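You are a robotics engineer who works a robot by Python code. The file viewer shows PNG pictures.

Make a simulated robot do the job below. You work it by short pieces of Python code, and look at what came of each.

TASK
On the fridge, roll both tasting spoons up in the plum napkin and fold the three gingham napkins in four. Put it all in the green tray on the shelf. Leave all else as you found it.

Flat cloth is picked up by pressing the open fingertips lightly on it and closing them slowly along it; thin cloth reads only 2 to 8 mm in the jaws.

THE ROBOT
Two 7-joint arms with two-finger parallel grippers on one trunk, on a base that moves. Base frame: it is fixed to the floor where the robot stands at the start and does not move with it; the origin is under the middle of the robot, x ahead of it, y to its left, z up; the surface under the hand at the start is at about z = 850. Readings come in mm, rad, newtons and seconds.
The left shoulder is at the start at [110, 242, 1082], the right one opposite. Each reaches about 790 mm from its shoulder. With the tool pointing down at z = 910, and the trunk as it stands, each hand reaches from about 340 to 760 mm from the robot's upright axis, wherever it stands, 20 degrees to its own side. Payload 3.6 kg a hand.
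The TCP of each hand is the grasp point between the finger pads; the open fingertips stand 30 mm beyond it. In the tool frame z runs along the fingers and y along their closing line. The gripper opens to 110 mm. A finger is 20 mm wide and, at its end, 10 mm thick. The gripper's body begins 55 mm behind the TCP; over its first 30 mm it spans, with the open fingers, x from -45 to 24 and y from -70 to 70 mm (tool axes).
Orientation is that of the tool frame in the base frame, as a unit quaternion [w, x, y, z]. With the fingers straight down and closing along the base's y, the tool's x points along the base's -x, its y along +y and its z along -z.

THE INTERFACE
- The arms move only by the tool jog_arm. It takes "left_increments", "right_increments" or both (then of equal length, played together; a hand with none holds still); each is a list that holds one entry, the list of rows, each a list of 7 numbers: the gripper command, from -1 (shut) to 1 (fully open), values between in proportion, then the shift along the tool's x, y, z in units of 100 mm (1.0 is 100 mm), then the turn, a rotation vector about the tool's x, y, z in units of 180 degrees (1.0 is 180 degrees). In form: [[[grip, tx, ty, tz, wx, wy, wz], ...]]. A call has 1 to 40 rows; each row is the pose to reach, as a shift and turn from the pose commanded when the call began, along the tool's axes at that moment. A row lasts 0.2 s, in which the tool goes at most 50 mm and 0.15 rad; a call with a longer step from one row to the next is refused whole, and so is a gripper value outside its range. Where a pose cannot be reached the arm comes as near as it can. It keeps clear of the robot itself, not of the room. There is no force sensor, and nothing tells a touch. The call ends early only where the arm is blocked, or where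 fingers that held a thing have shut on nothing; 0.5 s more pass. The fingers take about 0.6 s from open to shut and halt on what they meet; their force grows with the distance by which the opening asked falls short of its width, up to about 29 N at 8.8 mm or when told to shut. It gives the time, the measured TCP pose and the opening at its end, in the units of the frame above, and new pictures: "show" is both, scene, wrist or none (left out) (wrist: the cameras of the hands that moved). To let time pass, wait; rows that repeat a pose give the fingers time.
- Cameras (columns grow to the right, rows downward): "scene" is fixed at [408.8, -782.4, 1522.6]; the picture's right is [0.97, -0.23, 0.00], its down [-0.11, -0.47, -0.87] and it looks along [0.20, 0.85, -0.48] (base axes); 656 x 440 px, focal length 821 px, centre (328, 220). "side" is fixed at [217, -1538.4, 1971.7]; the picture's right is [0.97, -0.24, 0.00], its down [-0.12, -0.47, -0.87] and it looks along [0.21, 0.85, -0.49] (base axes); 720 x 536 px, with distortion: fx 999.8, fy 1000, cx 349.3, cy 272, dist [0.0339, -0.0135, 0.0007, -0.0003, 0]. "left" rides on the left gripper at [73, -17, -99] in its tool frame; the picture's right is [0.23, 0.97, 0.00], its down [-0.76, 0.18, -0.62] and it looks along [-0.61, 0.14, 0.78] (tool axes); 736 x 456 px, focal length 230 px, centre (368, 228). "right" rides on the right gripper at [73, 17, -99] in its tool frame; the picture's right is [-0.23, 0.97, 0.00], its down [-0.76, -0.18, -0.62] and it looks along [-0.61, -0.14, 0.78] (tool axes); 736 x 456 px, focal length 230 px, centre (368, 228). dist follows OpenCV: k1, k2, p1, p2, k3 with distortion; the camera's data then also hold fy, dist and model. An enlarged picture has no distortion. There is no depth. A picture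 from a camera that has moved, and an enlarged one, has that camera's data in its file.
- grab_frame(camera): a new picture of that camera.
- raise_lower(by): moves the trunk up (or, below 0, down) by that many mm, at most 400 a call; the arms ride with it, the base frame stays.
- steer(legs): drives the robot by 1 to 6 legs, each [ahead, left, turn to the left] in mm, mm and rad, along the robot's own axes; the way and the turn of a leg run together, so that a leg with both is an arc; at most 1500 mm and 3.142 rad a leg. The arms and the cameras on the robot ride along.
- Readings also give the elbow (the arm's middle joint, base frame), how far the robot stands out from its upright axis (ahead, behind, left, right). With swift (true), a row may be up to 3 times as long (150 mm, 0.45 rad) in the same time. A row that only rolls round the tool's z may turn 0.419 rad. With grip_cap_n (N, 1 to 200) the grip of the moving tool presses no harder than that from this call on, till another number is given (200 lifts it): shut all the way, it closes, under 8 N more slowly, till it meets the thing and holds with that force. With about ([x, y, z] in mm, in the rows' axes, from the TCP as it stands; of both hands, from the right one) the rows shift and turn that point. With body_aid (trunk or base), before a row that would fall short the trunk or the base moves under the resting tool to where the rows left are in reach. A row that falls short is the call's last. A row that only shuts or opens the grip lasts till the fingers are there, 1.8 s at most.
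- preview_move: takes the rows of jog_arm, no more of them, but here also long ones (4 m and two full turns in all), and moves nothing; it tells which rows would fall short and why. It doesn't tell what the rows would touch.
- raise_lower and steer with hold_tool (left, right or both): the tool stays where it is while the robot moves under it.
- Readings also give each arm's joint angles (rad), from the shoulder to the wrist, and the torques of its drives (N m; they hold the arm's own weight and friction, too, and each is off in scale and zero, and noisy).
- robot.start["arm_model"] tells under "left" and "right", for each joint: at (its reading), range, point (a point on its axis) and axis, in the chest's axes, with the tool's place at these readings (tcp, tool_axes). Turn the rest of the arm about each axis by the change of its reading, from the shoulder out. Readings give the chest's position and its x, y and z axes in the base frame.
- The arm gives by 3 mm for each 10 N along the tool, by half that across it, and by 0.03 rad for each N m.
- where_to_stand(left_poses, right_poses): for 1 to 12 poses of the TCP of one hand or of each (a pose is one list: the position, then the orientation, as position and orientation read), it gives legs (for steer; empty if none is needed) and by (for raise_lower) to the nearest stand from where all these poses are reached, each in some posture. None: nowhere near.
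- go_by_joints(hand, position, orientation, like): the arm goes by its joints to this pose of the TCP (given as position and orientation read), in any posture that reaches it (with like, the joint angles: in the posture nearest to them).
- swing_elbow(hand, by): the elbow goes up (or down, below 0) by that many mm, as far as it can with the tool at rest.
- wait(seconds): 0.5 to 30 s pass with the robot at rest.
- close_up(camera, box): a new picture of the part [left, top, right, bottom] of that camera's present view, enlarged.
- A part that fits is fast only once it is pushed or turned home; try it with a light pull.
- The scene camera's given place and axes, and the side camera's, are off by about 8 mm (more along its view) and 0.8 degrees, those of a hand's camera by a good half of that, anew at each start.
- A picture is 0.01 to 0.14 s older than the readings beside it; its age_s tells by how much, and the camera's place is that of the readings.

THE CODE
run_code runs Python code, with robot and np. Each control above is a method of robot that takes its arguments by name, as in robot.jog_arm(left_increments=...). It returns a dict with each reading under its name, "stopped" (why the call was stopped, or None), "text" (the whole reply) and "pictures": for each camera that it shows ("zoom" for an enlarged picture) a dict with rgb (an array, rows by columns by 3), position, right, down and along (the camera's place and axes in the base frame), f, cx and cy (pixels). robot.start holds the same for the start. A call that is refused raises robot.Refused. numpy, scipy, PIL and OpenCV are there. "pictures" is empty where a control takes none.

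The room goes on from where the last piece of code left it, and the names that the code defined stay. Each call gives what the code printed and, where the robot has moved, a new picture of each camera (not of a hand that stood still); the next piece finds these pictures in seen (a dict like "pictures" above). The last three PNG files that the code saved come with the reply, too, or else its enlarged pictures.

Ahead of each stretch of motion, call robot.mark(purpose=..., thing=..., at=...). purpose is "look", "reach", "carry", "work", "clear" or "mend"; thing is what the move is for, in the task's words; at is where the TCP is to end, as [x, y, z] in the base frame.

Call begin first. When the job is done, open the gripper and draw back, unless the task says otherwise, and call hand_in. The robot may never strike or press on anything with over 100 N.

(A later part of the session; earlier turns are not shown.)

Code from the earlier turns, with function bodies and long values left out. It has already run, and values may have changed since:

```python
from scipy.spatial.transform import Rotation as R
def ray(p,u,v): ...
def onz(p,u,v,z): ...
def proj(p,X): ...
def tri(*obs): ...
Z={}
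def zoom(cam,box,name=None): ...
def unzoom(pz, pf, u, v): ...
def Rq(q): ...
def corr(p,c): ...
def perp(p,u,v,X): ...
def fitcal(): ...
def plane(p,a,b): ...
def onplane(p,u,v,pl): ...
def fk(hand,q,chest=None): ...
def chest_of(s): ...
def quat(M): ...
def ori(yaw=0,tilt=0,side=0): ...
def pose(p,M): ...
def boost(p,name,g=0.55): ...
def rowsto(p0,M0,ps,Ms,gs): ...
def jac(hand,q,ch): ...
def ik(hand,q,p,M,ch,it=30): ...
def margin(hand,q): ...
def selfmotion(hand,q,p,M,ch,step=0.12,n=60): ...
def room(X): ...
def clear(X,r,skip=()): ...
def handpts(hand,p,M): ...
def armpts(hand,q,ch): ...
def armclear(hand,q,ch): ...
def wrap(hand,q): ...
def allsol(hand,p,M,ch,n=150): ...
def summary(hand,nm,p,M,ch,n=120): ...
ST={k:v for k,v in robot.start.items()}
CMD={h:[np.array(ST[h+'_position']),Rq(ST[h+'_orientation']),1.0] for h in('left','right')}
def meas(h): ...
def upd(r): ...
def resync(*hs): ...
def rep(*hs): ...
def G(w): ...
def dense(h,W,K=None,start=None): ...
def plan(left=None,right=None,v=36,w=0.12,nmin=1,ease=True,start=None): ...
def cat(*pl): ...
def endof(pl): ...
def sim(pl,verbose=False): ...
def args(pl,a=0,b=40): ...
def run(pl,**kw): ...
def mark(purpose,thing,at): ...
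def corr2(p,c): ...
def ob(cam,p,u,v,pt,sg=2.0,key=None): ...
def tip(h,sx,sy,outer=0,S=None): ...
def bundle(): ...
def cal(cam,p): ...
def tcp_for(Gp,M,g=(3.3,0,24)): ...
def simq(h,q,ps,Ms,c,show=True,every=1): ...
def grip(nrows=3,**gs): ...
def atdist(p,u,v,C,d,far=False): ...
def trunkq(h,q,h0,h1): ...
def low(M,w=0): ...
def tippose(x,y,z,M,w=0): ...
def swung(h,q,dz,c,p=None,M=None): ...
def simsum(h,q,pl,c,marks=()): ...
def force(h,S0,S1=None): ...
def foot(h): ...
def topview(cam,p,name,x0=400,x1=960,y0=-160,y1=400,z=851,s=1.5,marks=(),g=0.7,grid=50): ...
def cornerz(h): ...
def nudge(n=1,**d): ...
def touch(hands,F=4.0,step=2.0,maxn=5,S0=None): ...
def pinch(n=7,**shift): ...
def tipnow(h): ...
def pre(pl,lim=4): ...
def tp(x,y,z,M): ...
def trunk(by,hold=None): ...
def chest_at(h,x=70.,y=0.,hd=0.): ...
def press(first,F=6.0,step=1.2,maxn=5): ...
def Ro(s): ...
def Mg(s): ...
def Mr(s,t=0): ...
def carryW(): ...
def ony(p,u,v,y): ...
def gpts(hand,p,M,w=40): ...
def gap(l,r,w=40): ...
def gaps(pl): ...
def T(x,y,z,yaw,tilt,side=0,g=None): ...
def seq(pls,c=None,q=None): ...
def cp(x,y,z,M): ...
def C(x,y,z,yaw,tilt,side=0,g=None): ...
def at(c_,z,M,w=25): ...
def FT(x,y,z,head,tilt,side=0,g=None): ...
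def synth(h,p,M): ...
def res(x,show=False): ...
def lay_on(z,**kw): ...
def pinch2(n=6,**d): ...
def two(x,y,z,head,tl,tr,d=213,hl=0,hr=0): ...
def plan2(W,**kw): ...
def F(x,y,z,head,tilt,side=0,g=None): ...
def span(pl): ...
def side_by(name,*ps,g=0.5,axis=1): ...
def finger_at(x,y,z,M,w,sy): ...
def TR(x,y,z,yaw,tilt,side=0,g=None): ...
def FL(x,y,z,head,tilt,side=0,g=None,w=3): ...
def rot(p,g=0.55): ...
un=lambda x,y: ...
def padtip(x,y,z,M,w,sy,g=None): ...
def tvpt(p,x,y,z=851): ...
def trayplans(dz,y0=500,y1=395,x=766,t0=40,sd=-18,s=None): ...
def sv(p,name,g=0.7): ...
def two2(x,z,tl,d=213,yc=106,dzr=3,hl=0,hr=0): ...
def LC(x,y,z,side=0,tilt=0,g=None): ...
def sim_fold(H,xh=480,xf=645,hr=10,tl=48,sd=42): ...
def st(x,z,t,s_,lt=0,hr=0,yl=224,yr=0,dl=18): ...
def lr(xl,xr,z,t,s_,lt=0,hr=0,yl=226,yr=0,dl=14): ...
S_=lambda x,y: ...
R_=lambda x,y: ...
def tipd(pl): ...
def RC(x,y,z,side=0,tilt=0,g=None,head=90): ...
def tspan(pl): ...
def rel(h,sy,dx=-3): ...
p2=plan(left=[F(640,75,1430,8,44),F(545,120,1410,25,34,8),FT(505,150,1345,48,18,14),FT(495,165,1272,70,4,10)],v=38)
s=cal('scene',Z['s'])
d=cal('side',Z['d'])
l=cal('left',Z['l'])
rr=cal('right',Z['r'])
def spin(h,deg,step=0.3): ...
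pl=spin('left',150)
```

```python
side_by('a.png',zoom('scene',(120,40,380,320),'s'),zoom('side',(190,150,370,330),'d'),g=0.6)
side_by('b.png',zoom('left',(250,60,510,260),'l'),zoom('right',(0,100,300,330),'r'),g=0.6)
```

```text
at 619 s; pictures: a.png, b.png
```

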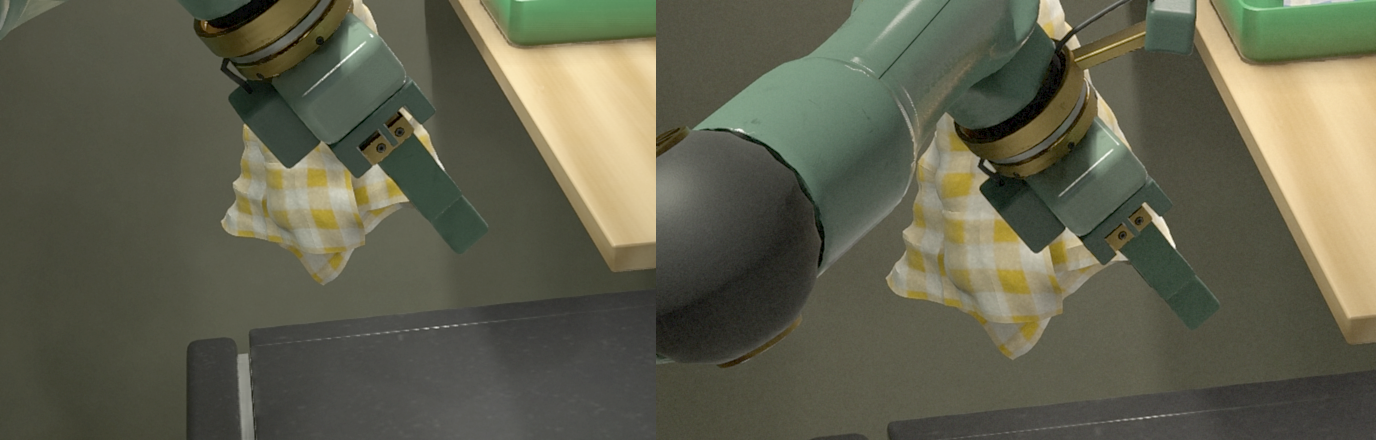

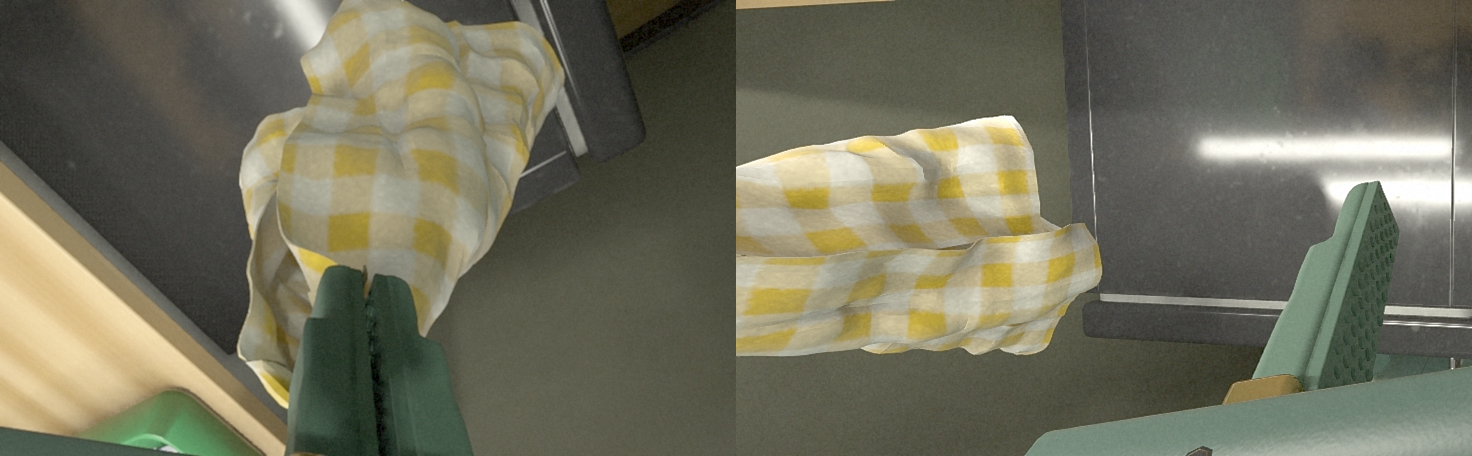

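```python
s=cal('scene',Z['s']); d=cal('side',Z['d']); l=cal('left',Z['l']); rr=cal('right',Z['r'])
print('F',tri((l,301,60),(rr,350,223)),tri((l,301,60),(rr,350,223),(s,364,245),(d,406,312)))
print('L bulge',tri((l,265,118),(rr,279,116)))
print('lowest',tri((s,324,285),(d,358,360)))
print('leftmost',tri((s,221,224),(d,231,280),(l,560,70)))
side_by('a.png',zoom('left',(325,60,405,160),'l2'),zoom('right',(100,165,200,265),'r2'),g=0.6)
side_by('b.png',zoom('scene',(215,150,315,230),'s2'),zoom('side',(250,215,325,275),'d2'),g=0.55)
```

```text
F (array([ 530.801,  123.041, 1067.857]), [5.4, 5.4]) (array([ 529.85 ,  123.978, 1064.529]), [7.2, 4.0, 0.6, 3.0])
L bulge (array([ 584.471,  136.336, 1087.262]), [17.4, 17.4])
lowest (array([ 498.476,  145.008, 1020.919]), [0.2, 0.2])
leftmost (array([ 425.84 ,  214.093, 1052.735]), [2.3, 2.0, 0.4])
at 619 s; pictures: a.png, b.png
```

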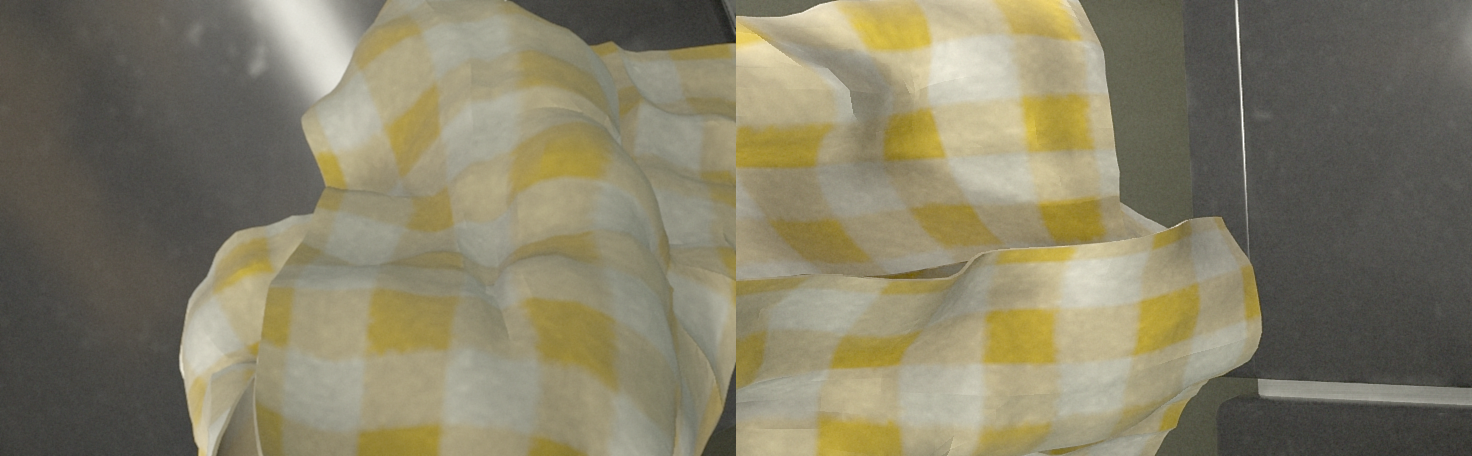

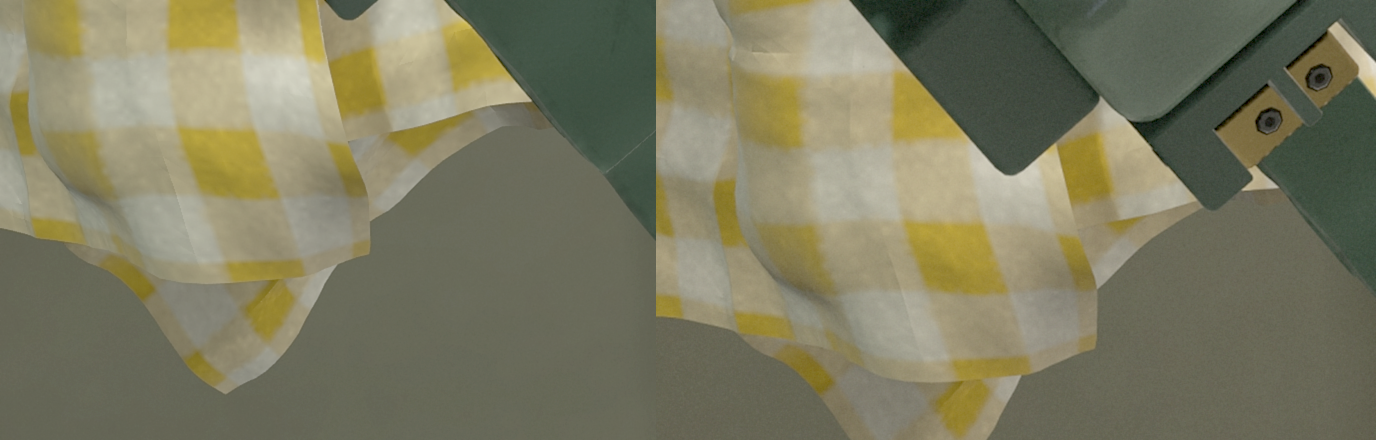

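```python
pl=plan(left=[FT(495,160,1274,245,30,-2),FT(495,150,1278,268,62,0)],
        right=[FT(520,-150,1170,50,40,0,G(40)),RC(500,-95,1095,0,52,G(40))],v=36,w=0.125)
print(gaps(pl)); 
if pre(pl):
    mark('reach','yellow gingham napkin: second corner',pl['right'][0][-1]); r=run(pl)
```

```text
209.7
sim left 14 margin (-0.06, 5, 6) {'wallL': (34, 13)} end q [ 1.27  0.98 -0.75  1.83  2.72 -1.57  2.86] elb [ 298.  490. 1237.]
sim right 14 margin (0.28, 4, 4) {} end q [ 1.7   0.96 -1.83  1.92 -1.06  0.83 -1.26] elb [ 314. -482. 1291.]
preview: left hand would fall short: row 5, 6, 7, 8, 9 (row 5: joint 5 at its end (1 is at the shoulder); short by 1.0 mm and 0.087 rad; another posture of the arm reaches the last pose; with body_aid the robot looks for a place from which the rows are in reach)
NOT RUN
at 619 s; pictures: scene, side
```

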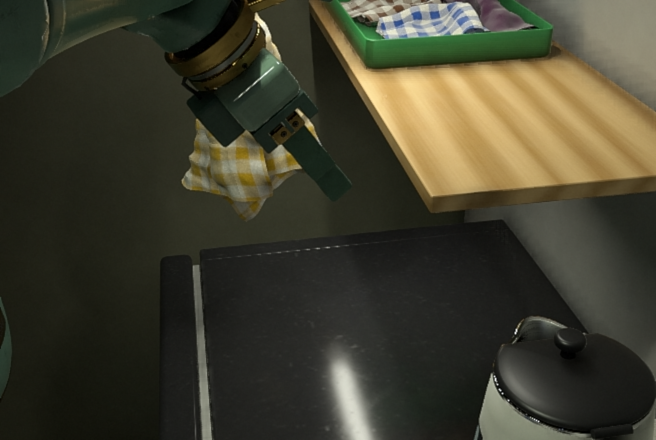

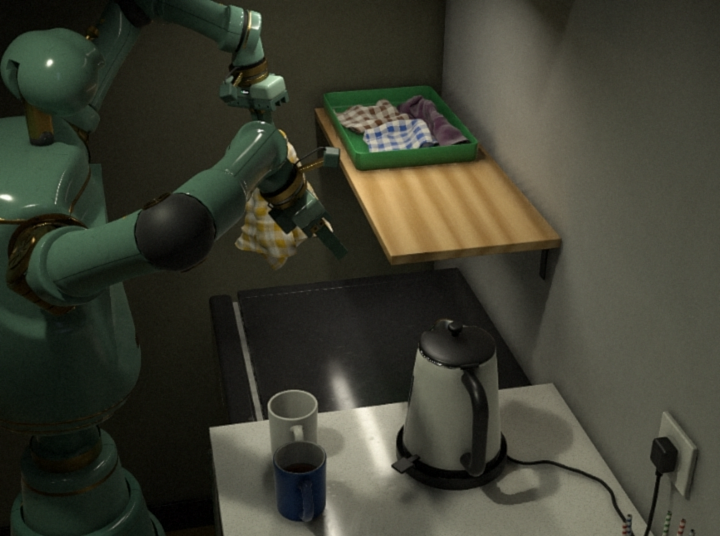

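```python
side_by('a.png',zoom('scene',(100,0,420,380),'s'),zoom('side',(180,110,380,350),'d'),g=0.6)
P={c:robot.grab_frame(camera=c)['pictures'][c] for c in('left','right')}
side_by('b.png',P['left'],P['right'],g=0.6)
```

```text
at 619 s; pictures: a.png, b.png
```

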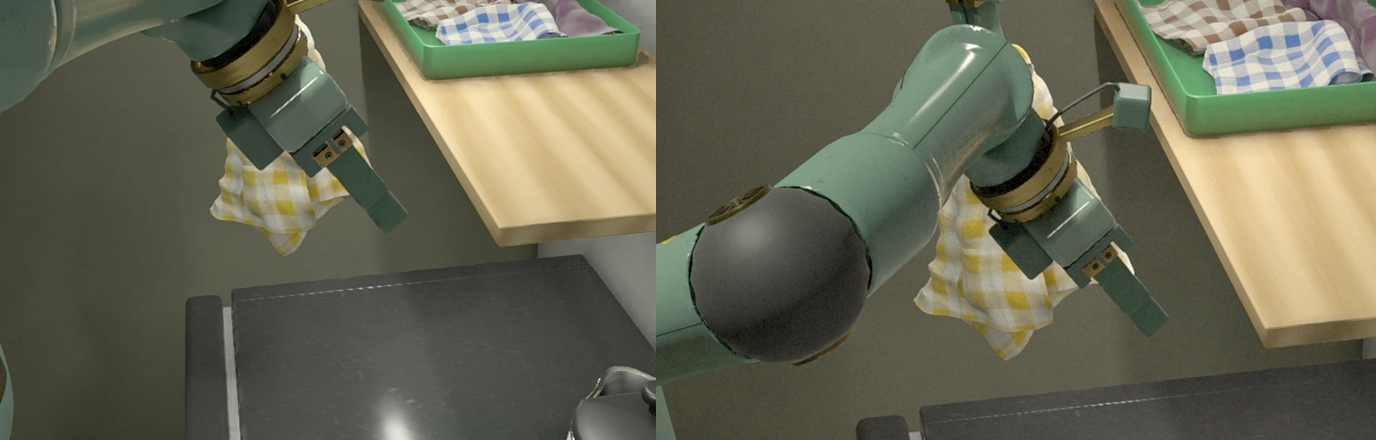

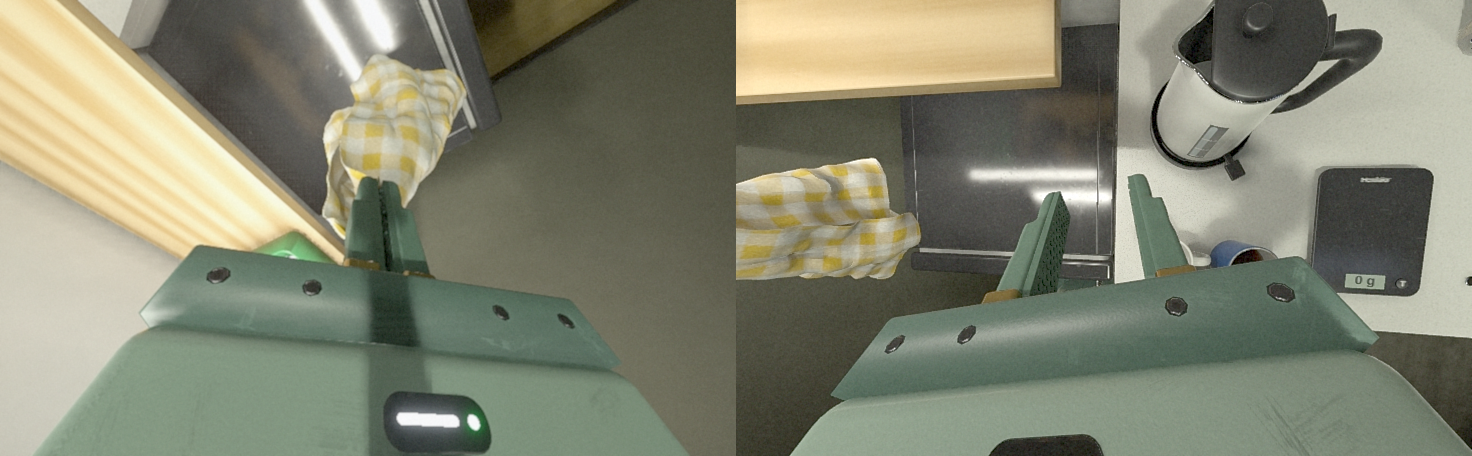

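```python
print(CMD['left'][1][:,2])
for W in ([FT(505,150,1274,245,24,-16),FT(515,125,1278,272,60,-12)],[FT(505,150,1274,250,22,-22),FT(515,125,1278,280,60,-10)],[FT(510,140,1270,248,26,-18),FT(525,110,1270,285,62,0)]):
    pl=plan(left=W,right=[FT(520,-160,1170,50,40,0,G(40)),RC(510,-120,1095,0,52,G(40))],v=36,w=0.125)
    print([w[1][:,2].round(2) for w in W],gaps(pl)); print(pre(pl))
```

```text
[ 0.187  0.005 -0.982]
[array([ 0.08, -0.47, -0.88]), array([ 0.24, -0.84, -0.49])] 210.3
sim left 14 margin (0.09, 5, 8) {'wallL': (18, 13)} end q [ 2.29  1.1  -2.03  2.02  2.74 -0.77  2.45] elb [ 252.  508. 1376.]
sim right 14 margin (0.27, 4, 3) {'kettle': (40, 13)} end q [ 1.71  1.   -1.84  1.87 -1.01  0.9  -1.37] elb [ 306. -489. 1292.]
True
[array([ 0.23, -0.45, -0.86]), array([ 0.32, -0.81, -0.49])] 209.8
sim left 15 margin (0.24, 5, 0) {'wallL': (15, 14)} end q [ 2.34  1.12 -2.05  2.09  2.55 -0.68  2.66] elb [ 244.  511. 1378.]
sim right 15 margin (0.27, 4, 4) {'kettle': (40, 14)} end q [ 1.71  1.   -1.84  1.87 -1.01  0.9  -1.37] elb [ 306. -489. 1292.]
True
[array([ 0.13, -0.5 , -0.85]), array([ 0.23, -0.85, -0.47])] 209.8
sim left 15 margin (0.11, 5, 14) {'wallL': (25, 14)} end q [ 2.23  1.05 -2.01  1.99  2.75 -0.72  2.5 ] elb [ 267.  500. 1375.]
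sim right 15 margin (0.27, 4, 4) {'kettle': (40, 14)} end q [ 1.71  1.   -1.84  1.87 -1.01  0.9  -1.37] elb [ 306. -489. 1292.]
True
at 619 s; pictures: scene, side
```

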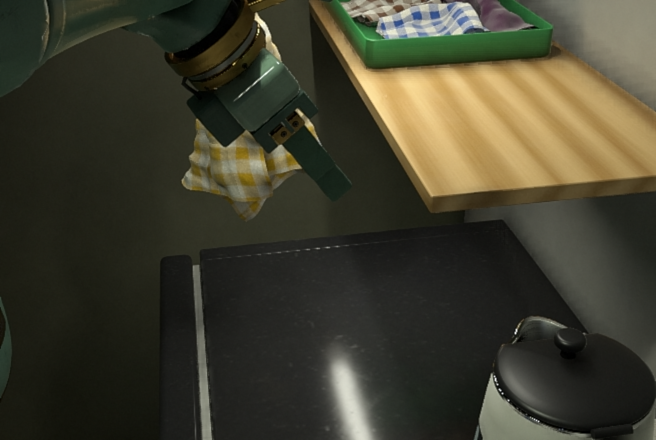

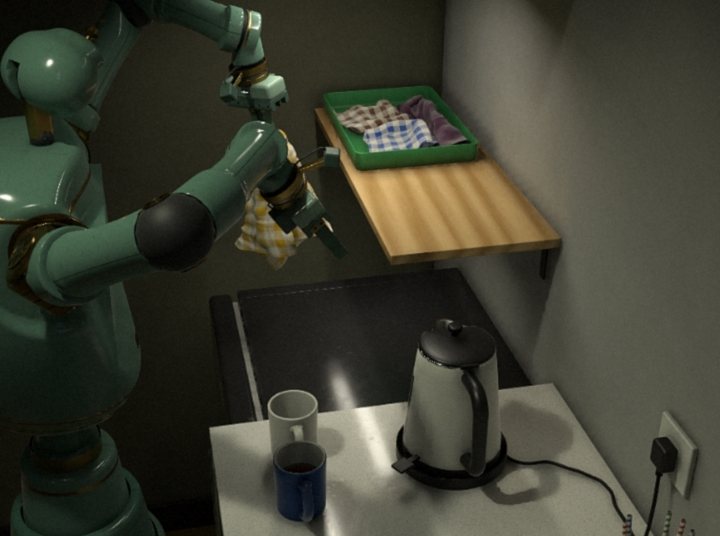

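```python
pl=plan(left=[FT(512,130,1272,248,26,-18),FT(528,80,1272,280,60,-4)],v=36,w=0.13)
if pre(pl):
    mark('work','yellow gingham napkin: let it hang open',pl['left'][0][-1]); r=run(pl)
```

```text
sim left 14 margin (0.16, 5, 7) {'wallL': (44, 13)} end q [ 2.24  0.95 -2.    1.97  2.7  -0.68  2.54] elb [ 287.  480. 1390.]
left p [ 520.6  105.1 1288.2] err [-0.8 -0.1  1.2] rot 0.003 w 2.0 q [ 2.23  0.96 -1.98  1.98  2.68 -0.69  2.57] elb [ 287.  481. 1388.] ('wallL', 43)
t 621.8 chest [93.6, -0.0, 1287.6] base [70.2, -1.0, 0.0]
at 622 s; pictures: scene, left, side
```

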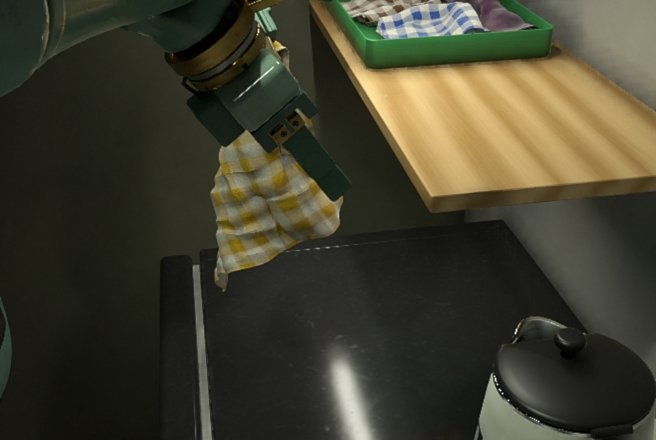

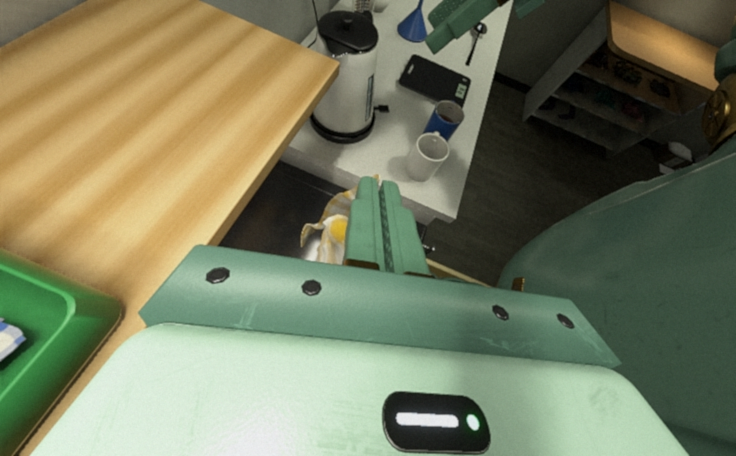

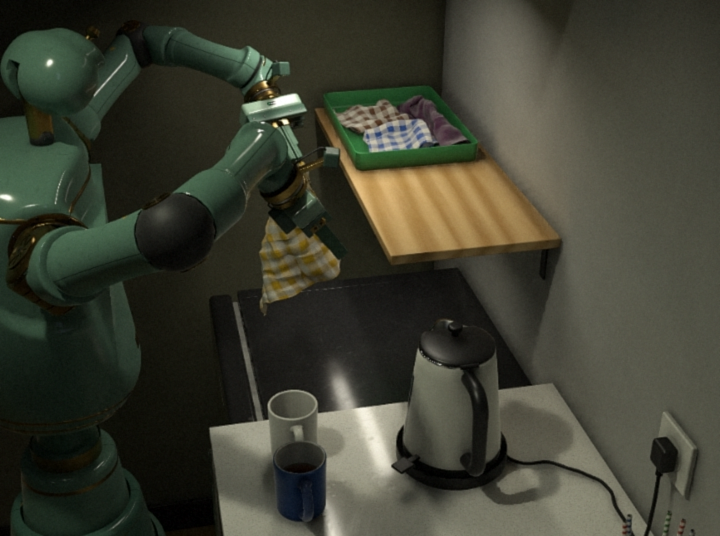

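```python
side_by('a.png',zoom('scene',(120,30,420,380),'s'),zoom('side',(200,130,380,350),'d'),g=0.6)
P={c:robot.grab_frame(camera=c)['pictures'][c] for c in('left','right')}
side_by('b.png',P['left'],zoom('right',(0,80,340,320),'r'),g=0.6)
```

```text
at 624 s; pictures: a.png, b.png
```

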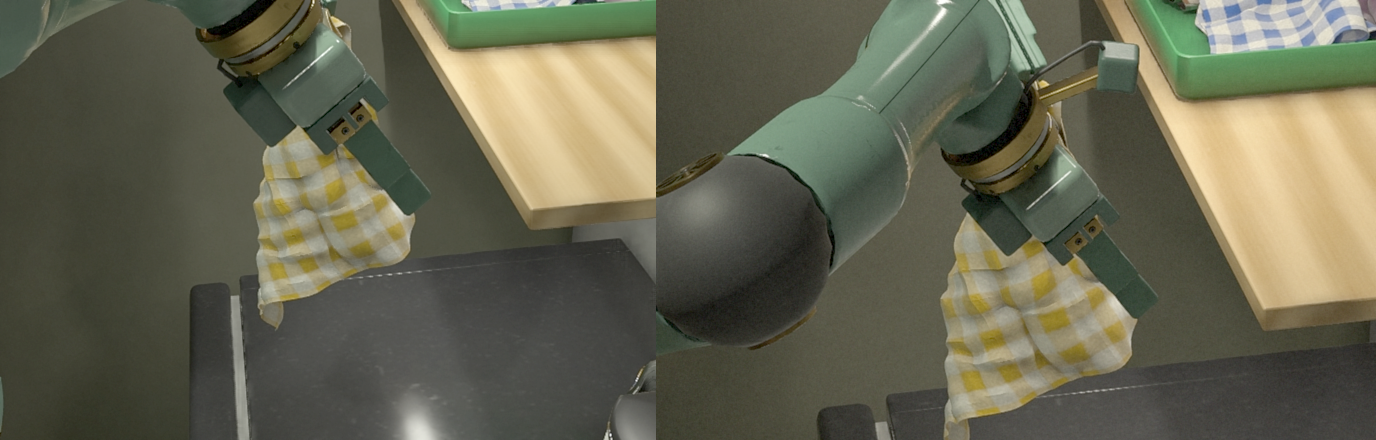

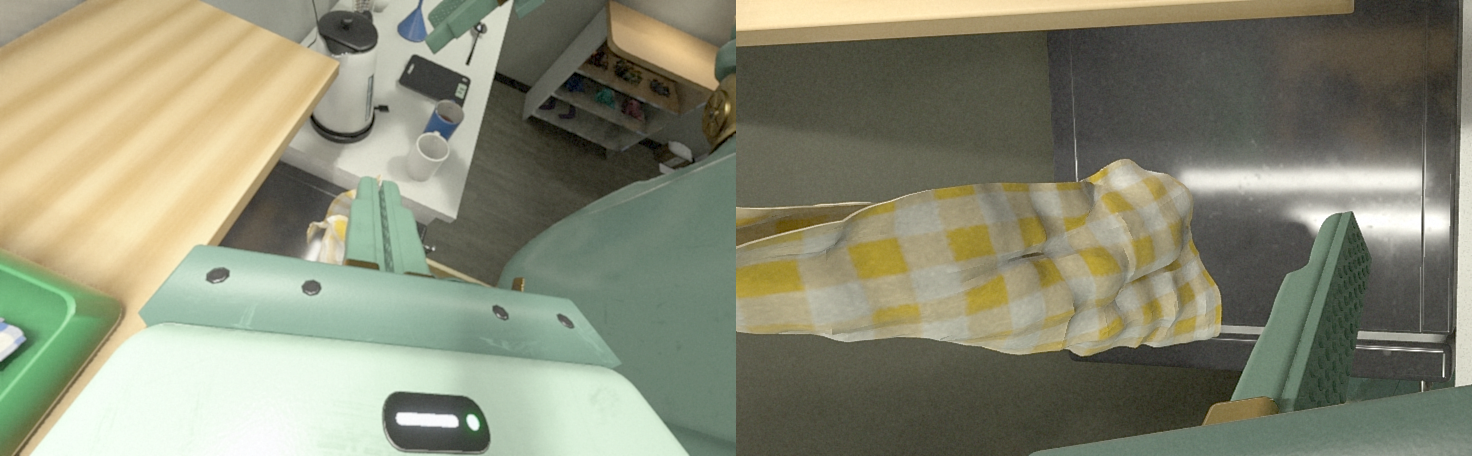

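```python
pl=plan(left=[FT(530,115,1274,245,26,-18),FT(535,140,1275,200,-2,-12),FT(535,150,1275,160,-10,3),FT(535,150,1275,125,-4,10)],
        right=[FT(520,-165,1205,30,38,0,G(36)),FT(495,-125,1155,55,48,0,G(32)),FT(478,-70,1115,72,58,0,G(30)),FT(470,-10,1095,80,63,0,G(28))],v=36,w=0.135)
print(gaps(pl),len(pl['left'][0]))
if pre(pl):
    mark('reach','yellow gingham napkin: second corner',pl['right'][0][-1]); r=run(pl)
```

```text
185.4 25
sim left 25 margin (0.14, 5, 7) {} end q [ 2.18  0.57 -1.63  1.68  2.59 -2.12  0.88] elb [ 354.  385. 1427.]
sim right 25 margin (0.17, 4, 11) {} end q [ 1.68  0.86 -1.94  2.15 -1.38  0.22 -0.5 ] elb [ 338. -460. 1284.]
left p [ 528.6  148.3 1305.3] err [-1.  -0.4  0.8] rot 0.003 w 2.0 q [ 2.2   0.57 -1.64  1.68  2.59 -2.1   0.87] elb [ 352.  385. 1430.] ('wallL', 137)
right p [ 464.8  -36.2 1108.5] err [-0.6  0.1 -0.1] rot 0.003 w 30.0 q [ 1.67  0.87 -1.92  2.15 -1.41  0.23 -0.48] elb [ 336. -461. 1281.] ('shelf', 113)
t 629.3 chest [93.7, 0.1, 1287.3] base [70.2, -1.0, 0.0]
at 630 s; pictures: scene, right, left, side
```

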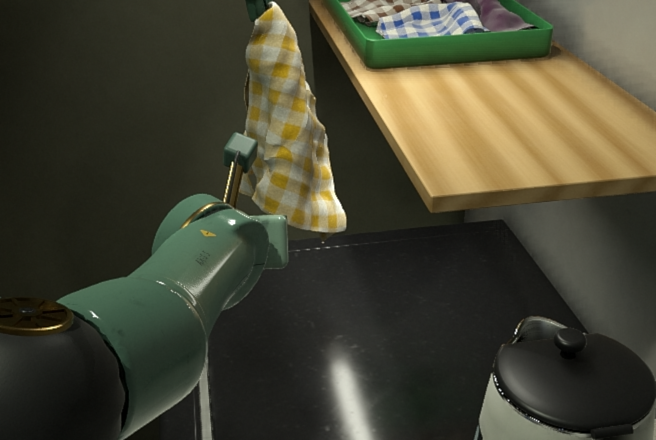

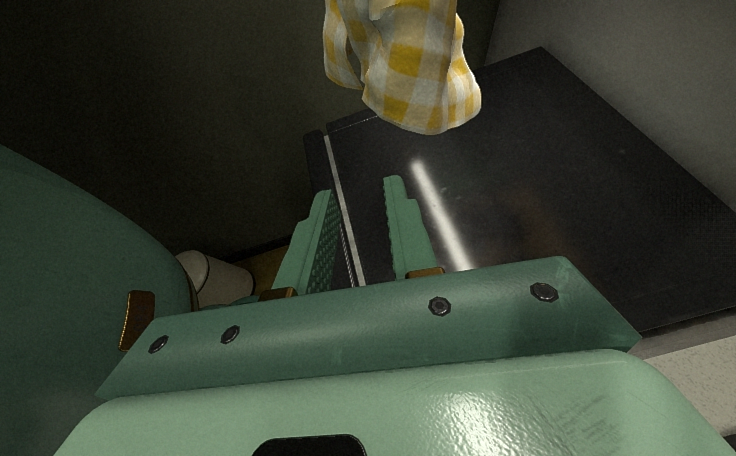

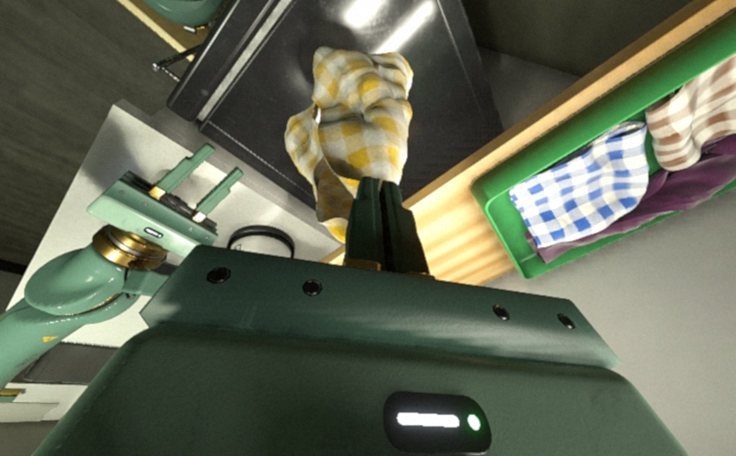

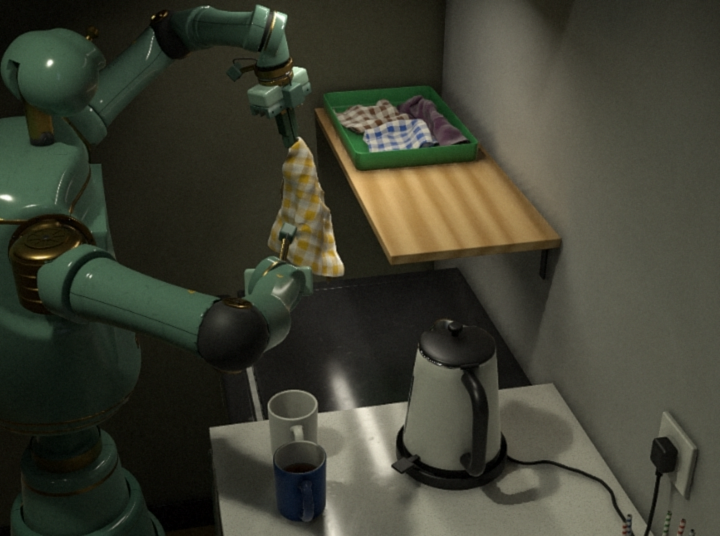

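```python
side_by('a.png',zoom('scene',(140,30,400,330),'s'),zoom('side',(200,130,380,340),'d'),g=0.6)
side_by('b.png',zoom('left',(230,30,530,260),'l'),zoom('right',(180,0,540,230),'r'),g=0.6)
```

```text
at 630 s; pictures: a.png, b.png
```

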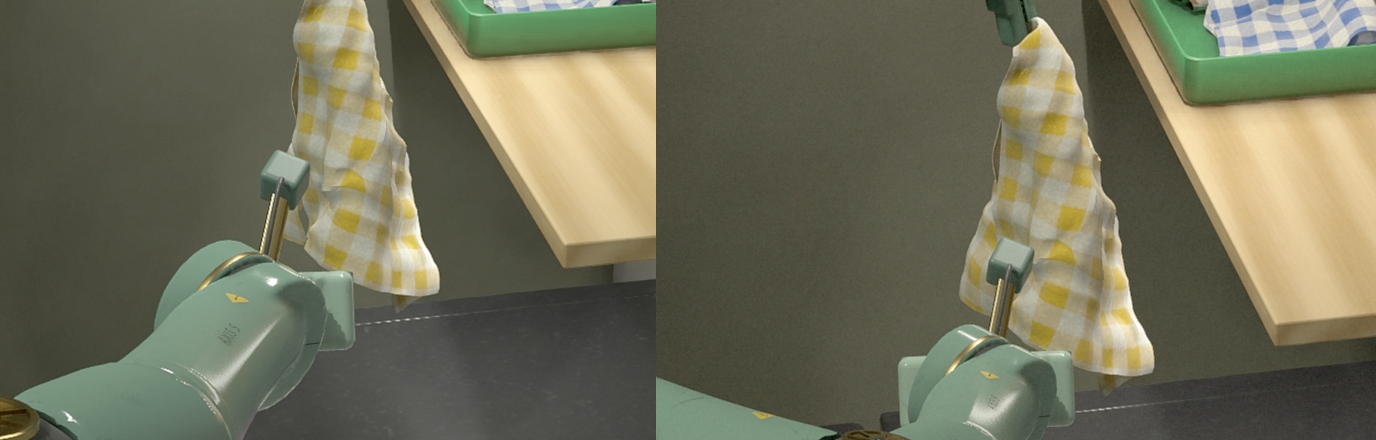

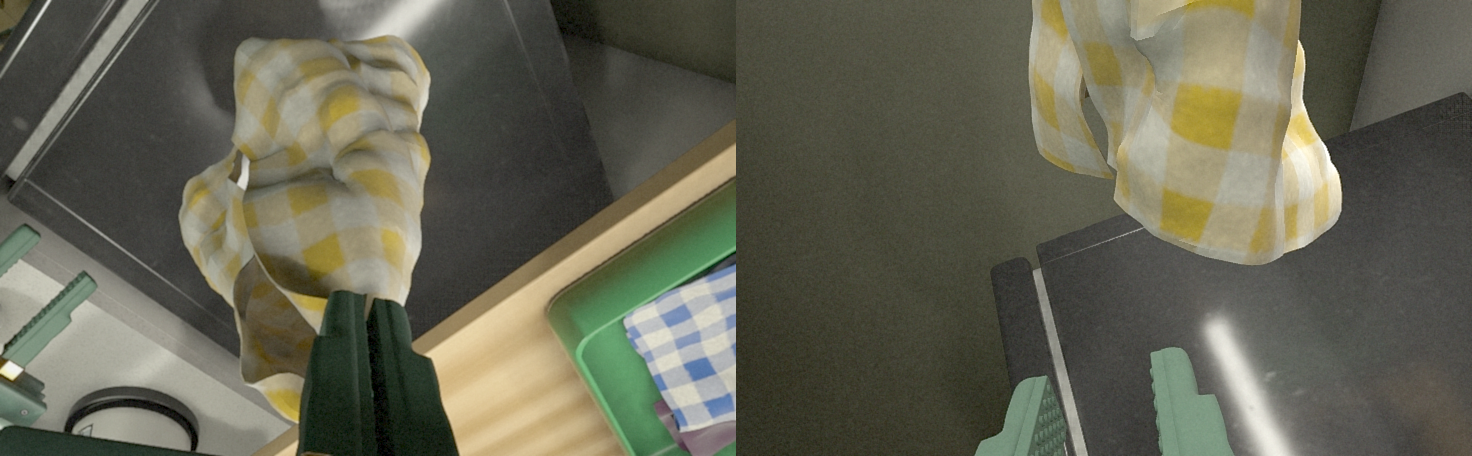

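```python
side_by('a.png',zoom('left',(280,65,370,165),'l2'),zoom('right',(305,20,425,135),'r2'),g=0.55)
side_by('b.png',zoom('scene',(215,130,315,230),'s2'),zoom('side',(255,205,330,280),'d2'),g=0.55)
```

```text
at 630 s; pictures: a.png, b.png
```

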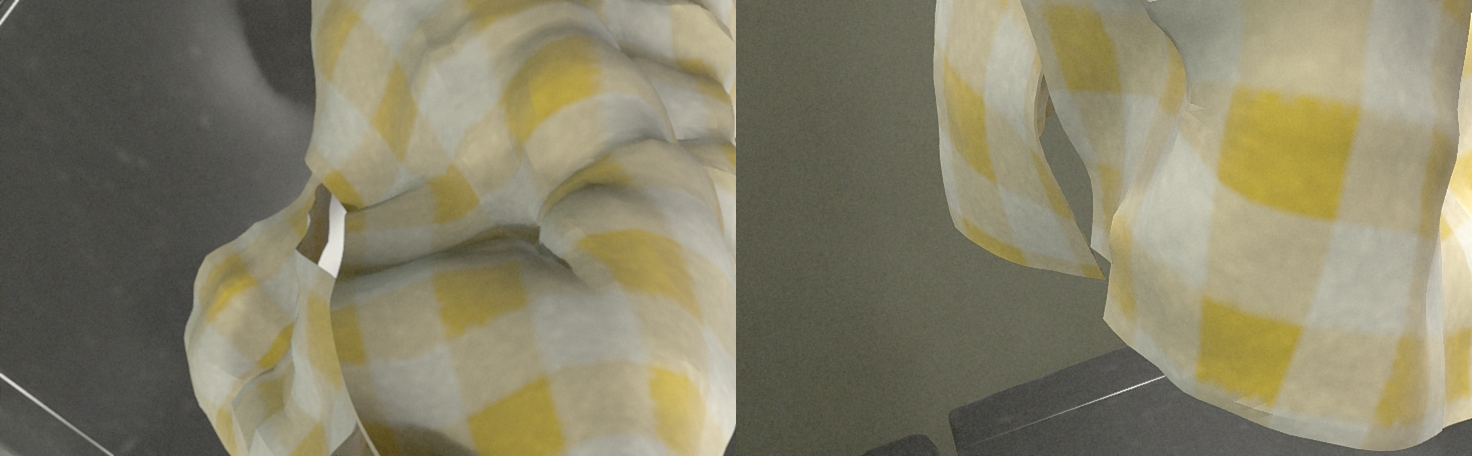

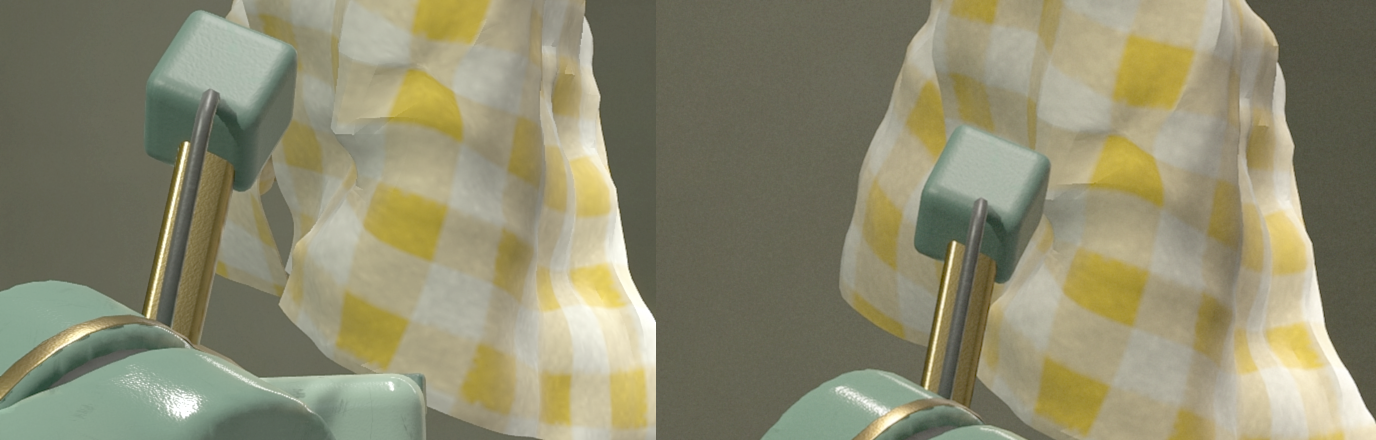

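```python
s=cal('scene',Z['s2']); d=cal('side',Z['d2']); l=cal('left',Z['l2']); rr=cal('right',Z['r2'])
def pt(n,*o):
    X,e=tri(*o); print(n,X.round(1),e); return X
pt('F',(l,305,160),(rr,368,278),(s,280,295)); pt('F lr',(l,305,160),(rr,368,278))
pt('L',(l,320,183),(rr,355,245),(s,286,270)); pt('L sr',(rr,355,245),(s,286,270))
pt('L bulge',(l,200,265),(rr,368,318),(s,280,303))
l1=cal('left',Z['l']); r1=cal('right',Z['r'])
pt('F bulge',(l1,238,42),(rr,220,227),(d,185,293))
pt('L near',(l,186,340),(rr,520,410))
s1=cal('scene',Z['s']); d1=cal('side',Z['d'])
pt('Q',(s1,402,310),(d1,452,396)); pt('right bulge',(s1,440,290),(d1,498,372),(r1,604,205))
for n,(u,v) in {'Fedge1':(325,180),'Fedge2':(302,135),'Ledge':(355,180)}.items():
    o,dd=ray(rr,u,v); print(n,[(proj(l,o+dd*k).round(),(o+dd*k).round()) for k in(220,240,260)])
```

```text
F [ 506.2  114.9 1071.6] [2.4, 2.3, 1.8]
F lr [ 506.2  115.1 1073.6] [2.0, 2.0]
L [ 508.1  115.4 1079.6] [5.4, 5.2, 2.4]
L sr [ 510.1  153.7 1057.4] [2.0, 2.0]
L bulge [ 500.8   78.4 1088.2] [2.5, 3.6, 2.1]
F bulge [ 478.4  154.9 1072.6] [1.2, 2.9, 1.9]
L near [ 517.2   53.3 1077.7] [2.3, 2.3]
Q [610.5 236.7 923.1] [1.0, 1.0]
right bulge [ 616.7   99.3 1020.9] [0.6, 2.0, 2.4]
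Fedge1 [(array([236., 206.]), array([ 498.,  102., 1105.])), (array([289., 148.]), array([ 500.,  119., 1095.])), (array([341.,  91.]), array([ 502.,  136., 1085.]))]
Fedge2 [(array([239., 198.]), array([ 496.,  106., 1112.])), (array([293., 138.]), array([ 498.,  123., 1102.])), (array([348.,  78.]), array([ 500.,  141., 1093.]))]
Ledge [(array([252., 226.]), array([ 504.,  100., 1103.])), (array([304., 171.]), array([ 506.,  117., 1093.])), (array([356., 116.]), array([ 509.,  135., 1084.]))]
at 630 s; pictures: none, as the robot has not moved
```

```python
def curve_match(pa,ptsA,pb,ptsB):
    from scipy.interpolate import interp1d
    B=np.array(ptsB,float); t=np.r_[0,np.cumsum(np.linalg.norm(np.diff(B,axis=0),axis=1))]; f=interp1d(t,B,axis=0); Bs=f(np.linspace(0,t[-1],200))
    for a in ptsA:
        res=[tri((pa,*a),(pb,*b)) for b in Bs]; e=np.array([r[1][0] for r in res]); 
        idx=[i for i in range(200) if e[i]<=e[max(0,i-6):i+7].min() and e[i]<2.5]; out=[]
        for i in idx:
            if not out or i-out[-1]>10: out.append(i)
        print(a,[(res[i][0].round(),e[i]) for i in out])
curve_match(l,[(305,203),(255,223),(203,260),(185,340),(205,410),(235,455)],rr,[(355,245),(372,262),(368,318),(400,352),(450,392),(520,418),(600,440),(665,450),(705,432)])
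for (u,v),z in zip([(320,183),(305,203),(255,223),(203,260),(185,340),(205,410),(235,455)],[1077,1082,1086,1088,1082,1074,1066]): print(onz(l,u,v,z).round())
sv(zoom('left',(270,90,390,250),'l3'),'a.png',0.55)
```

```text
(305, 203) [(array([ 521.,   99., 1044.]), np.float64(0.0))]
(255, 223) [(array([ 505.,   97., 1089.]), np.float64(1.7)), (array([ 511.,   89., 1061.]), np.float64(0.1))]
(203, 260) [(array([ 501.,   83., 1098.]), np.float64(0.2)), (array([ 505.,   76., 1078.]), np.float64(0.0))]
(185, 340) [(array([ 514.,   55., 1080.]), np.float64(0.1))]
(205, 410) [(array([ 532.,   39., 1077.]), np.float64(0.0))]
(235, 455) [(array([ 548.,   33., 1076.]), np.float64(0.1))]
[ 514.  114. 1077.]
[ 514.  109. 1082.]
[ 507.   96. 1086.]
[ 503.   79. 1088.]
[ 514.   55. 1082.]
[ 533.   38. 1074.]
[ 551.   28. 1066.]
at 630 s; pictures: a.png
```

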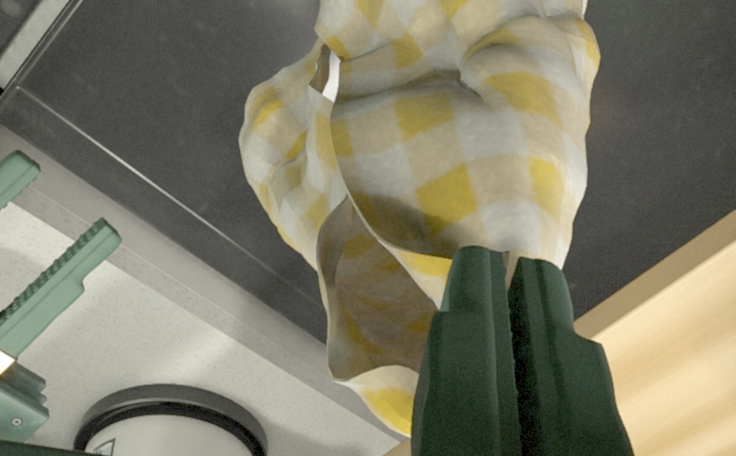

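```python
for dz in (0,40):
  for tl in (108,115):
    g=G(34)
    W=[FT(488,-5,1062+dz,82,90,0,g),FT(499,42,1055+dz,82,tl-3,0,g),FT(505,84,1066+dz,82,tl,0,g),FT(507,97,1099+dz,82,tl,0,g)]
    pl=plan(right=W,v=30)
    print(dz,tl); seq([pl]); print(robot.preview_move(**args(pl))['text'][:200])
```

```text
0 108
part 0 gap 
   right 11 bad 0 margin (np.float64(0.39), 4, 0) {'counter': (41, 7), 'mugW': (-41, 6), 'mugB': (21, 5)} end q [ 0.59  0.33 -0.92  1.58 -0.71  0.7  -2.08] elb [ 278. -319. 1031.]
every row is in reach
0 115
part 0 gap 
   right 12 bad 0 margin (np.float64(0.4), 4, 0) {'counter': (17, 7), 'mugW': (-48, 6), 'mugB': (20, 5)} end q [ 0.53  0.25 -0.86  1.48 -0.67  0.85 -2.25] elb [ 266. -296. 1018.]
every row is in reach
40 108
part 0 gap 
   right 11 bad 0 margin (np.float64(0.39), 4, 0) {'mugW': (-19, 7), 'mugB': (30, 5)} end q [ 0.65  0.36 -0.94  1.68 -0.71  0.59 -1.93] elb [ 291. -330. 1044.]
every row is in reach
40 115
part 0 gap 
   right 12 bad 0 margin (np.float64(0.39), 4, 0) {'mugW': (-34, 7), 'mugB': (29, 6)} end q [ 0.57  0.27 -0.86  1.6  -0.67  0.73 -2.12] elb [ 276. -305. 1026.]
every row is in reach
at 630 s; pictures: scene, side
```

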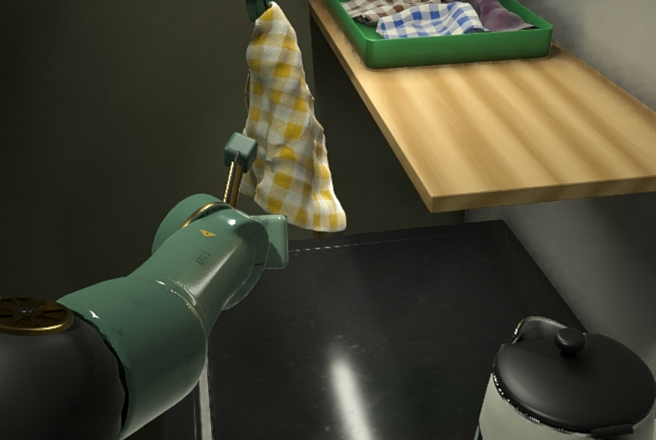

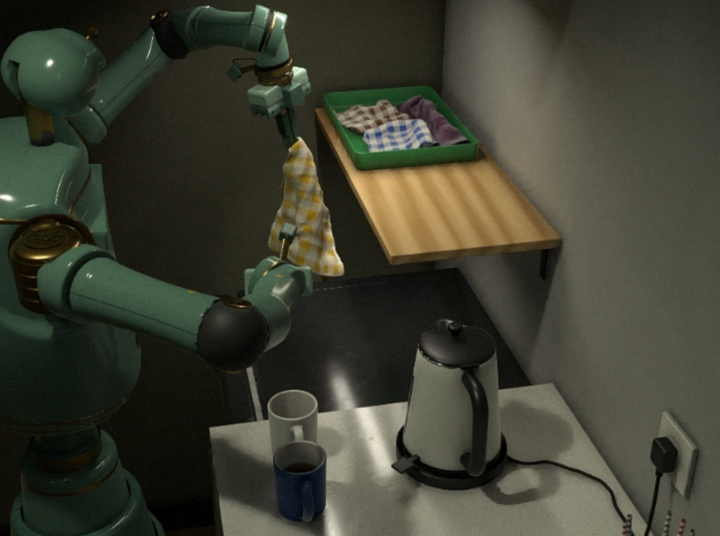

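```python
for dz in (120,140):
  for tl in (106,):
    g=G(34)
    p0=plan(left=[FT(535,150,1275+dz/2,125,-4,10),FT(535,150,1275+dz,125,-4,10)],right=[FT(476,-25,1085+dz/2,81,80,0,g),FT(486,-15,1060+dz,82,98,0,g)],v=30)
    W=[FT(499,42,1055+dz,82,tl-2,0,g),FT(505,84,1066+dz,82,tl,0,g),FT(507,97,1099+dz,82,tl,0,g)]
    pl=plan(right=W,v=30,start=endof(p0))
    print(dz,tl); q=seq([p0,pl]); print(pre(p0)); X,r_=armpts('right',q['right'],chest_of(ST)); print({k:round(v) for k,v in clear(X,r_).items() if v<120})
```

```text
120 106
part 0 gap 198.5
   left 7 bad 0 margin (np.float64(-0.07), 5, 6) {} end q [ 2.43  0.42 -1.71  1.31  2.93 -2.36  0.83] elb [ 325.  343. 1493.]
   right 7 bad 0 margin (np.float64(0.36), 4, 0) {} end q [ 0.77  0.82 -0.95  2.02 -0.66  0.52 -1.64] elb [ 274. -454. 1121.]
part 1 gap 
   right 7 bad 0 margin (np.float64(0.53), 4, 0) {'mugW': (37, 3), 'mugB': (36, 4)} end q [ 0.88  0.45 -1.04  1.85 -0.67  0.34 -1.62] elb [ 334. -356. 1096.]
sim left 7 margin (-0.07, 5, 6) {} end q [ 2.43  0.42 -1.71  1.31  2.93 -2.36  0.83] elb [ 325.  343. 1493.]
sim right 7 margin (0.36, 4, 0) {} end q [ 0.77  0.82 -0.95  2.02 -0.66  0.52 -1.64] elb [ 274. -454. 1121.]
preview: left hand would fall short: row 6, 7 (row 6: joint 5 at its end (1 is at the shoulder); short by 15.0 mm and 0.0 rad; another posture of the arm reaches the last pose; with body_aid the robot looks for a place from which the rows are in reach)
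NOT RUN
False
{'shelf': 75, 'mugW': 57, 'mugB': 41}
140 106
part 0 gap 198.5
   left 7 bad 0 margin (np.float64(-0.13), 5, 6) {} end q [ 2.47  0.39 -1.73  1.22  2.99 -2.41  0.82] elb [ 320.  332. 1503.]
   right 7 bad 0 margin (np.float64(0.36), 4, 0) {} end q [ 0.82  0.84 -0.96  2.05 -0.66  0.49 -1.57] elb [ 280. -458. 1132.]
part 1 gap 
   right 7 bad 0 margin (np.float64(0.49), 4, 0) {'mugB': (39, 4)} end q [ 0.94  0.47 -1.05  1.88 -0.67  0.3  -1.54] elb [ 343. -359. 1109.]
sim left 7 margin (-0.13, 5, 6) {} end q [ 2.47  0.39 -1.73  1.22  2.99 -2.41  0.82] elb [ 320.  332. 1503.]
sim right 7 margin (0.36, 4, 0) {} end q [ 0.82  0.84 -0.96  2.05 -0.66  0.49 -1.57] elb [ 280. -458. 1132.]
preview: left hand would fall short: row 5, 6, 7 (row 5: joint 5 at its end (1 is at the shoulder); short by 16.0 mm and 0.0 rad; another posture of the arm reaches the last pose; with body_aid the robot looks for a place from which the rows are in reach)
NOT RUN
False
{'shelf': 75, 'mugW': 69, 'mugB': 48}
at 630 s; pictures: scene, side
```

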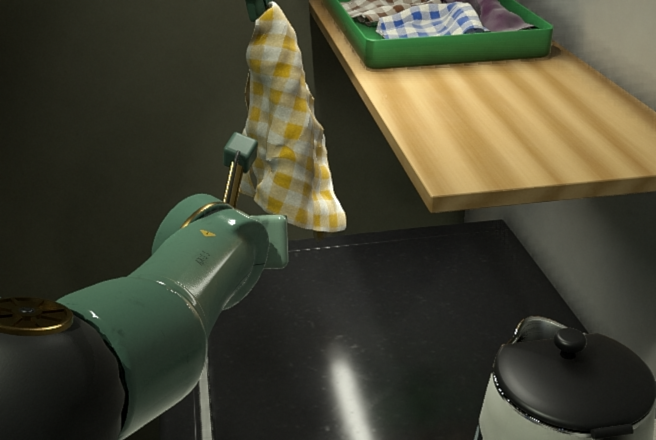

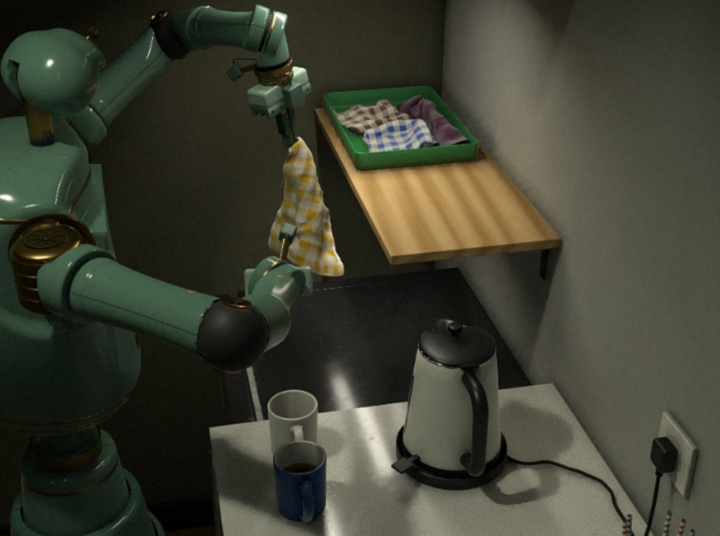

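```python
pl=plan(left=[FT(520,150,1290,120,-24,36)],v=25,w=0.09)
print(pl['left'][1][-1][:,2])
if pre(pl):
    mark('work','yellow gingham napkin: open the seam between its corners',pl['left'][0][-1]); r=run(pl)
```

```text
[ 0.674  0.009 -0.739]
sim left 8 margin (0.3, 4, 7) {} end q [ 2.21  0.74 -1.56  2.21  2.01 -1.91  1.17] elb [ 323.  432. 1420.]
left p [ 498.4  149.4 1312.7] err [-1.4 -0.3  0.5] rot 0.004 w 2.0 q [ 2.22  0.75 -1.57  2.22  2.02 -1.9   1.17] elb [ 322.  432. 1422.] ('wallL', 91)
t 632.5 chest [93.8, -0.3, 1287.3] base [70.2, -1.0, 0.0]
at 633 s; pictures: scene, left, side
```

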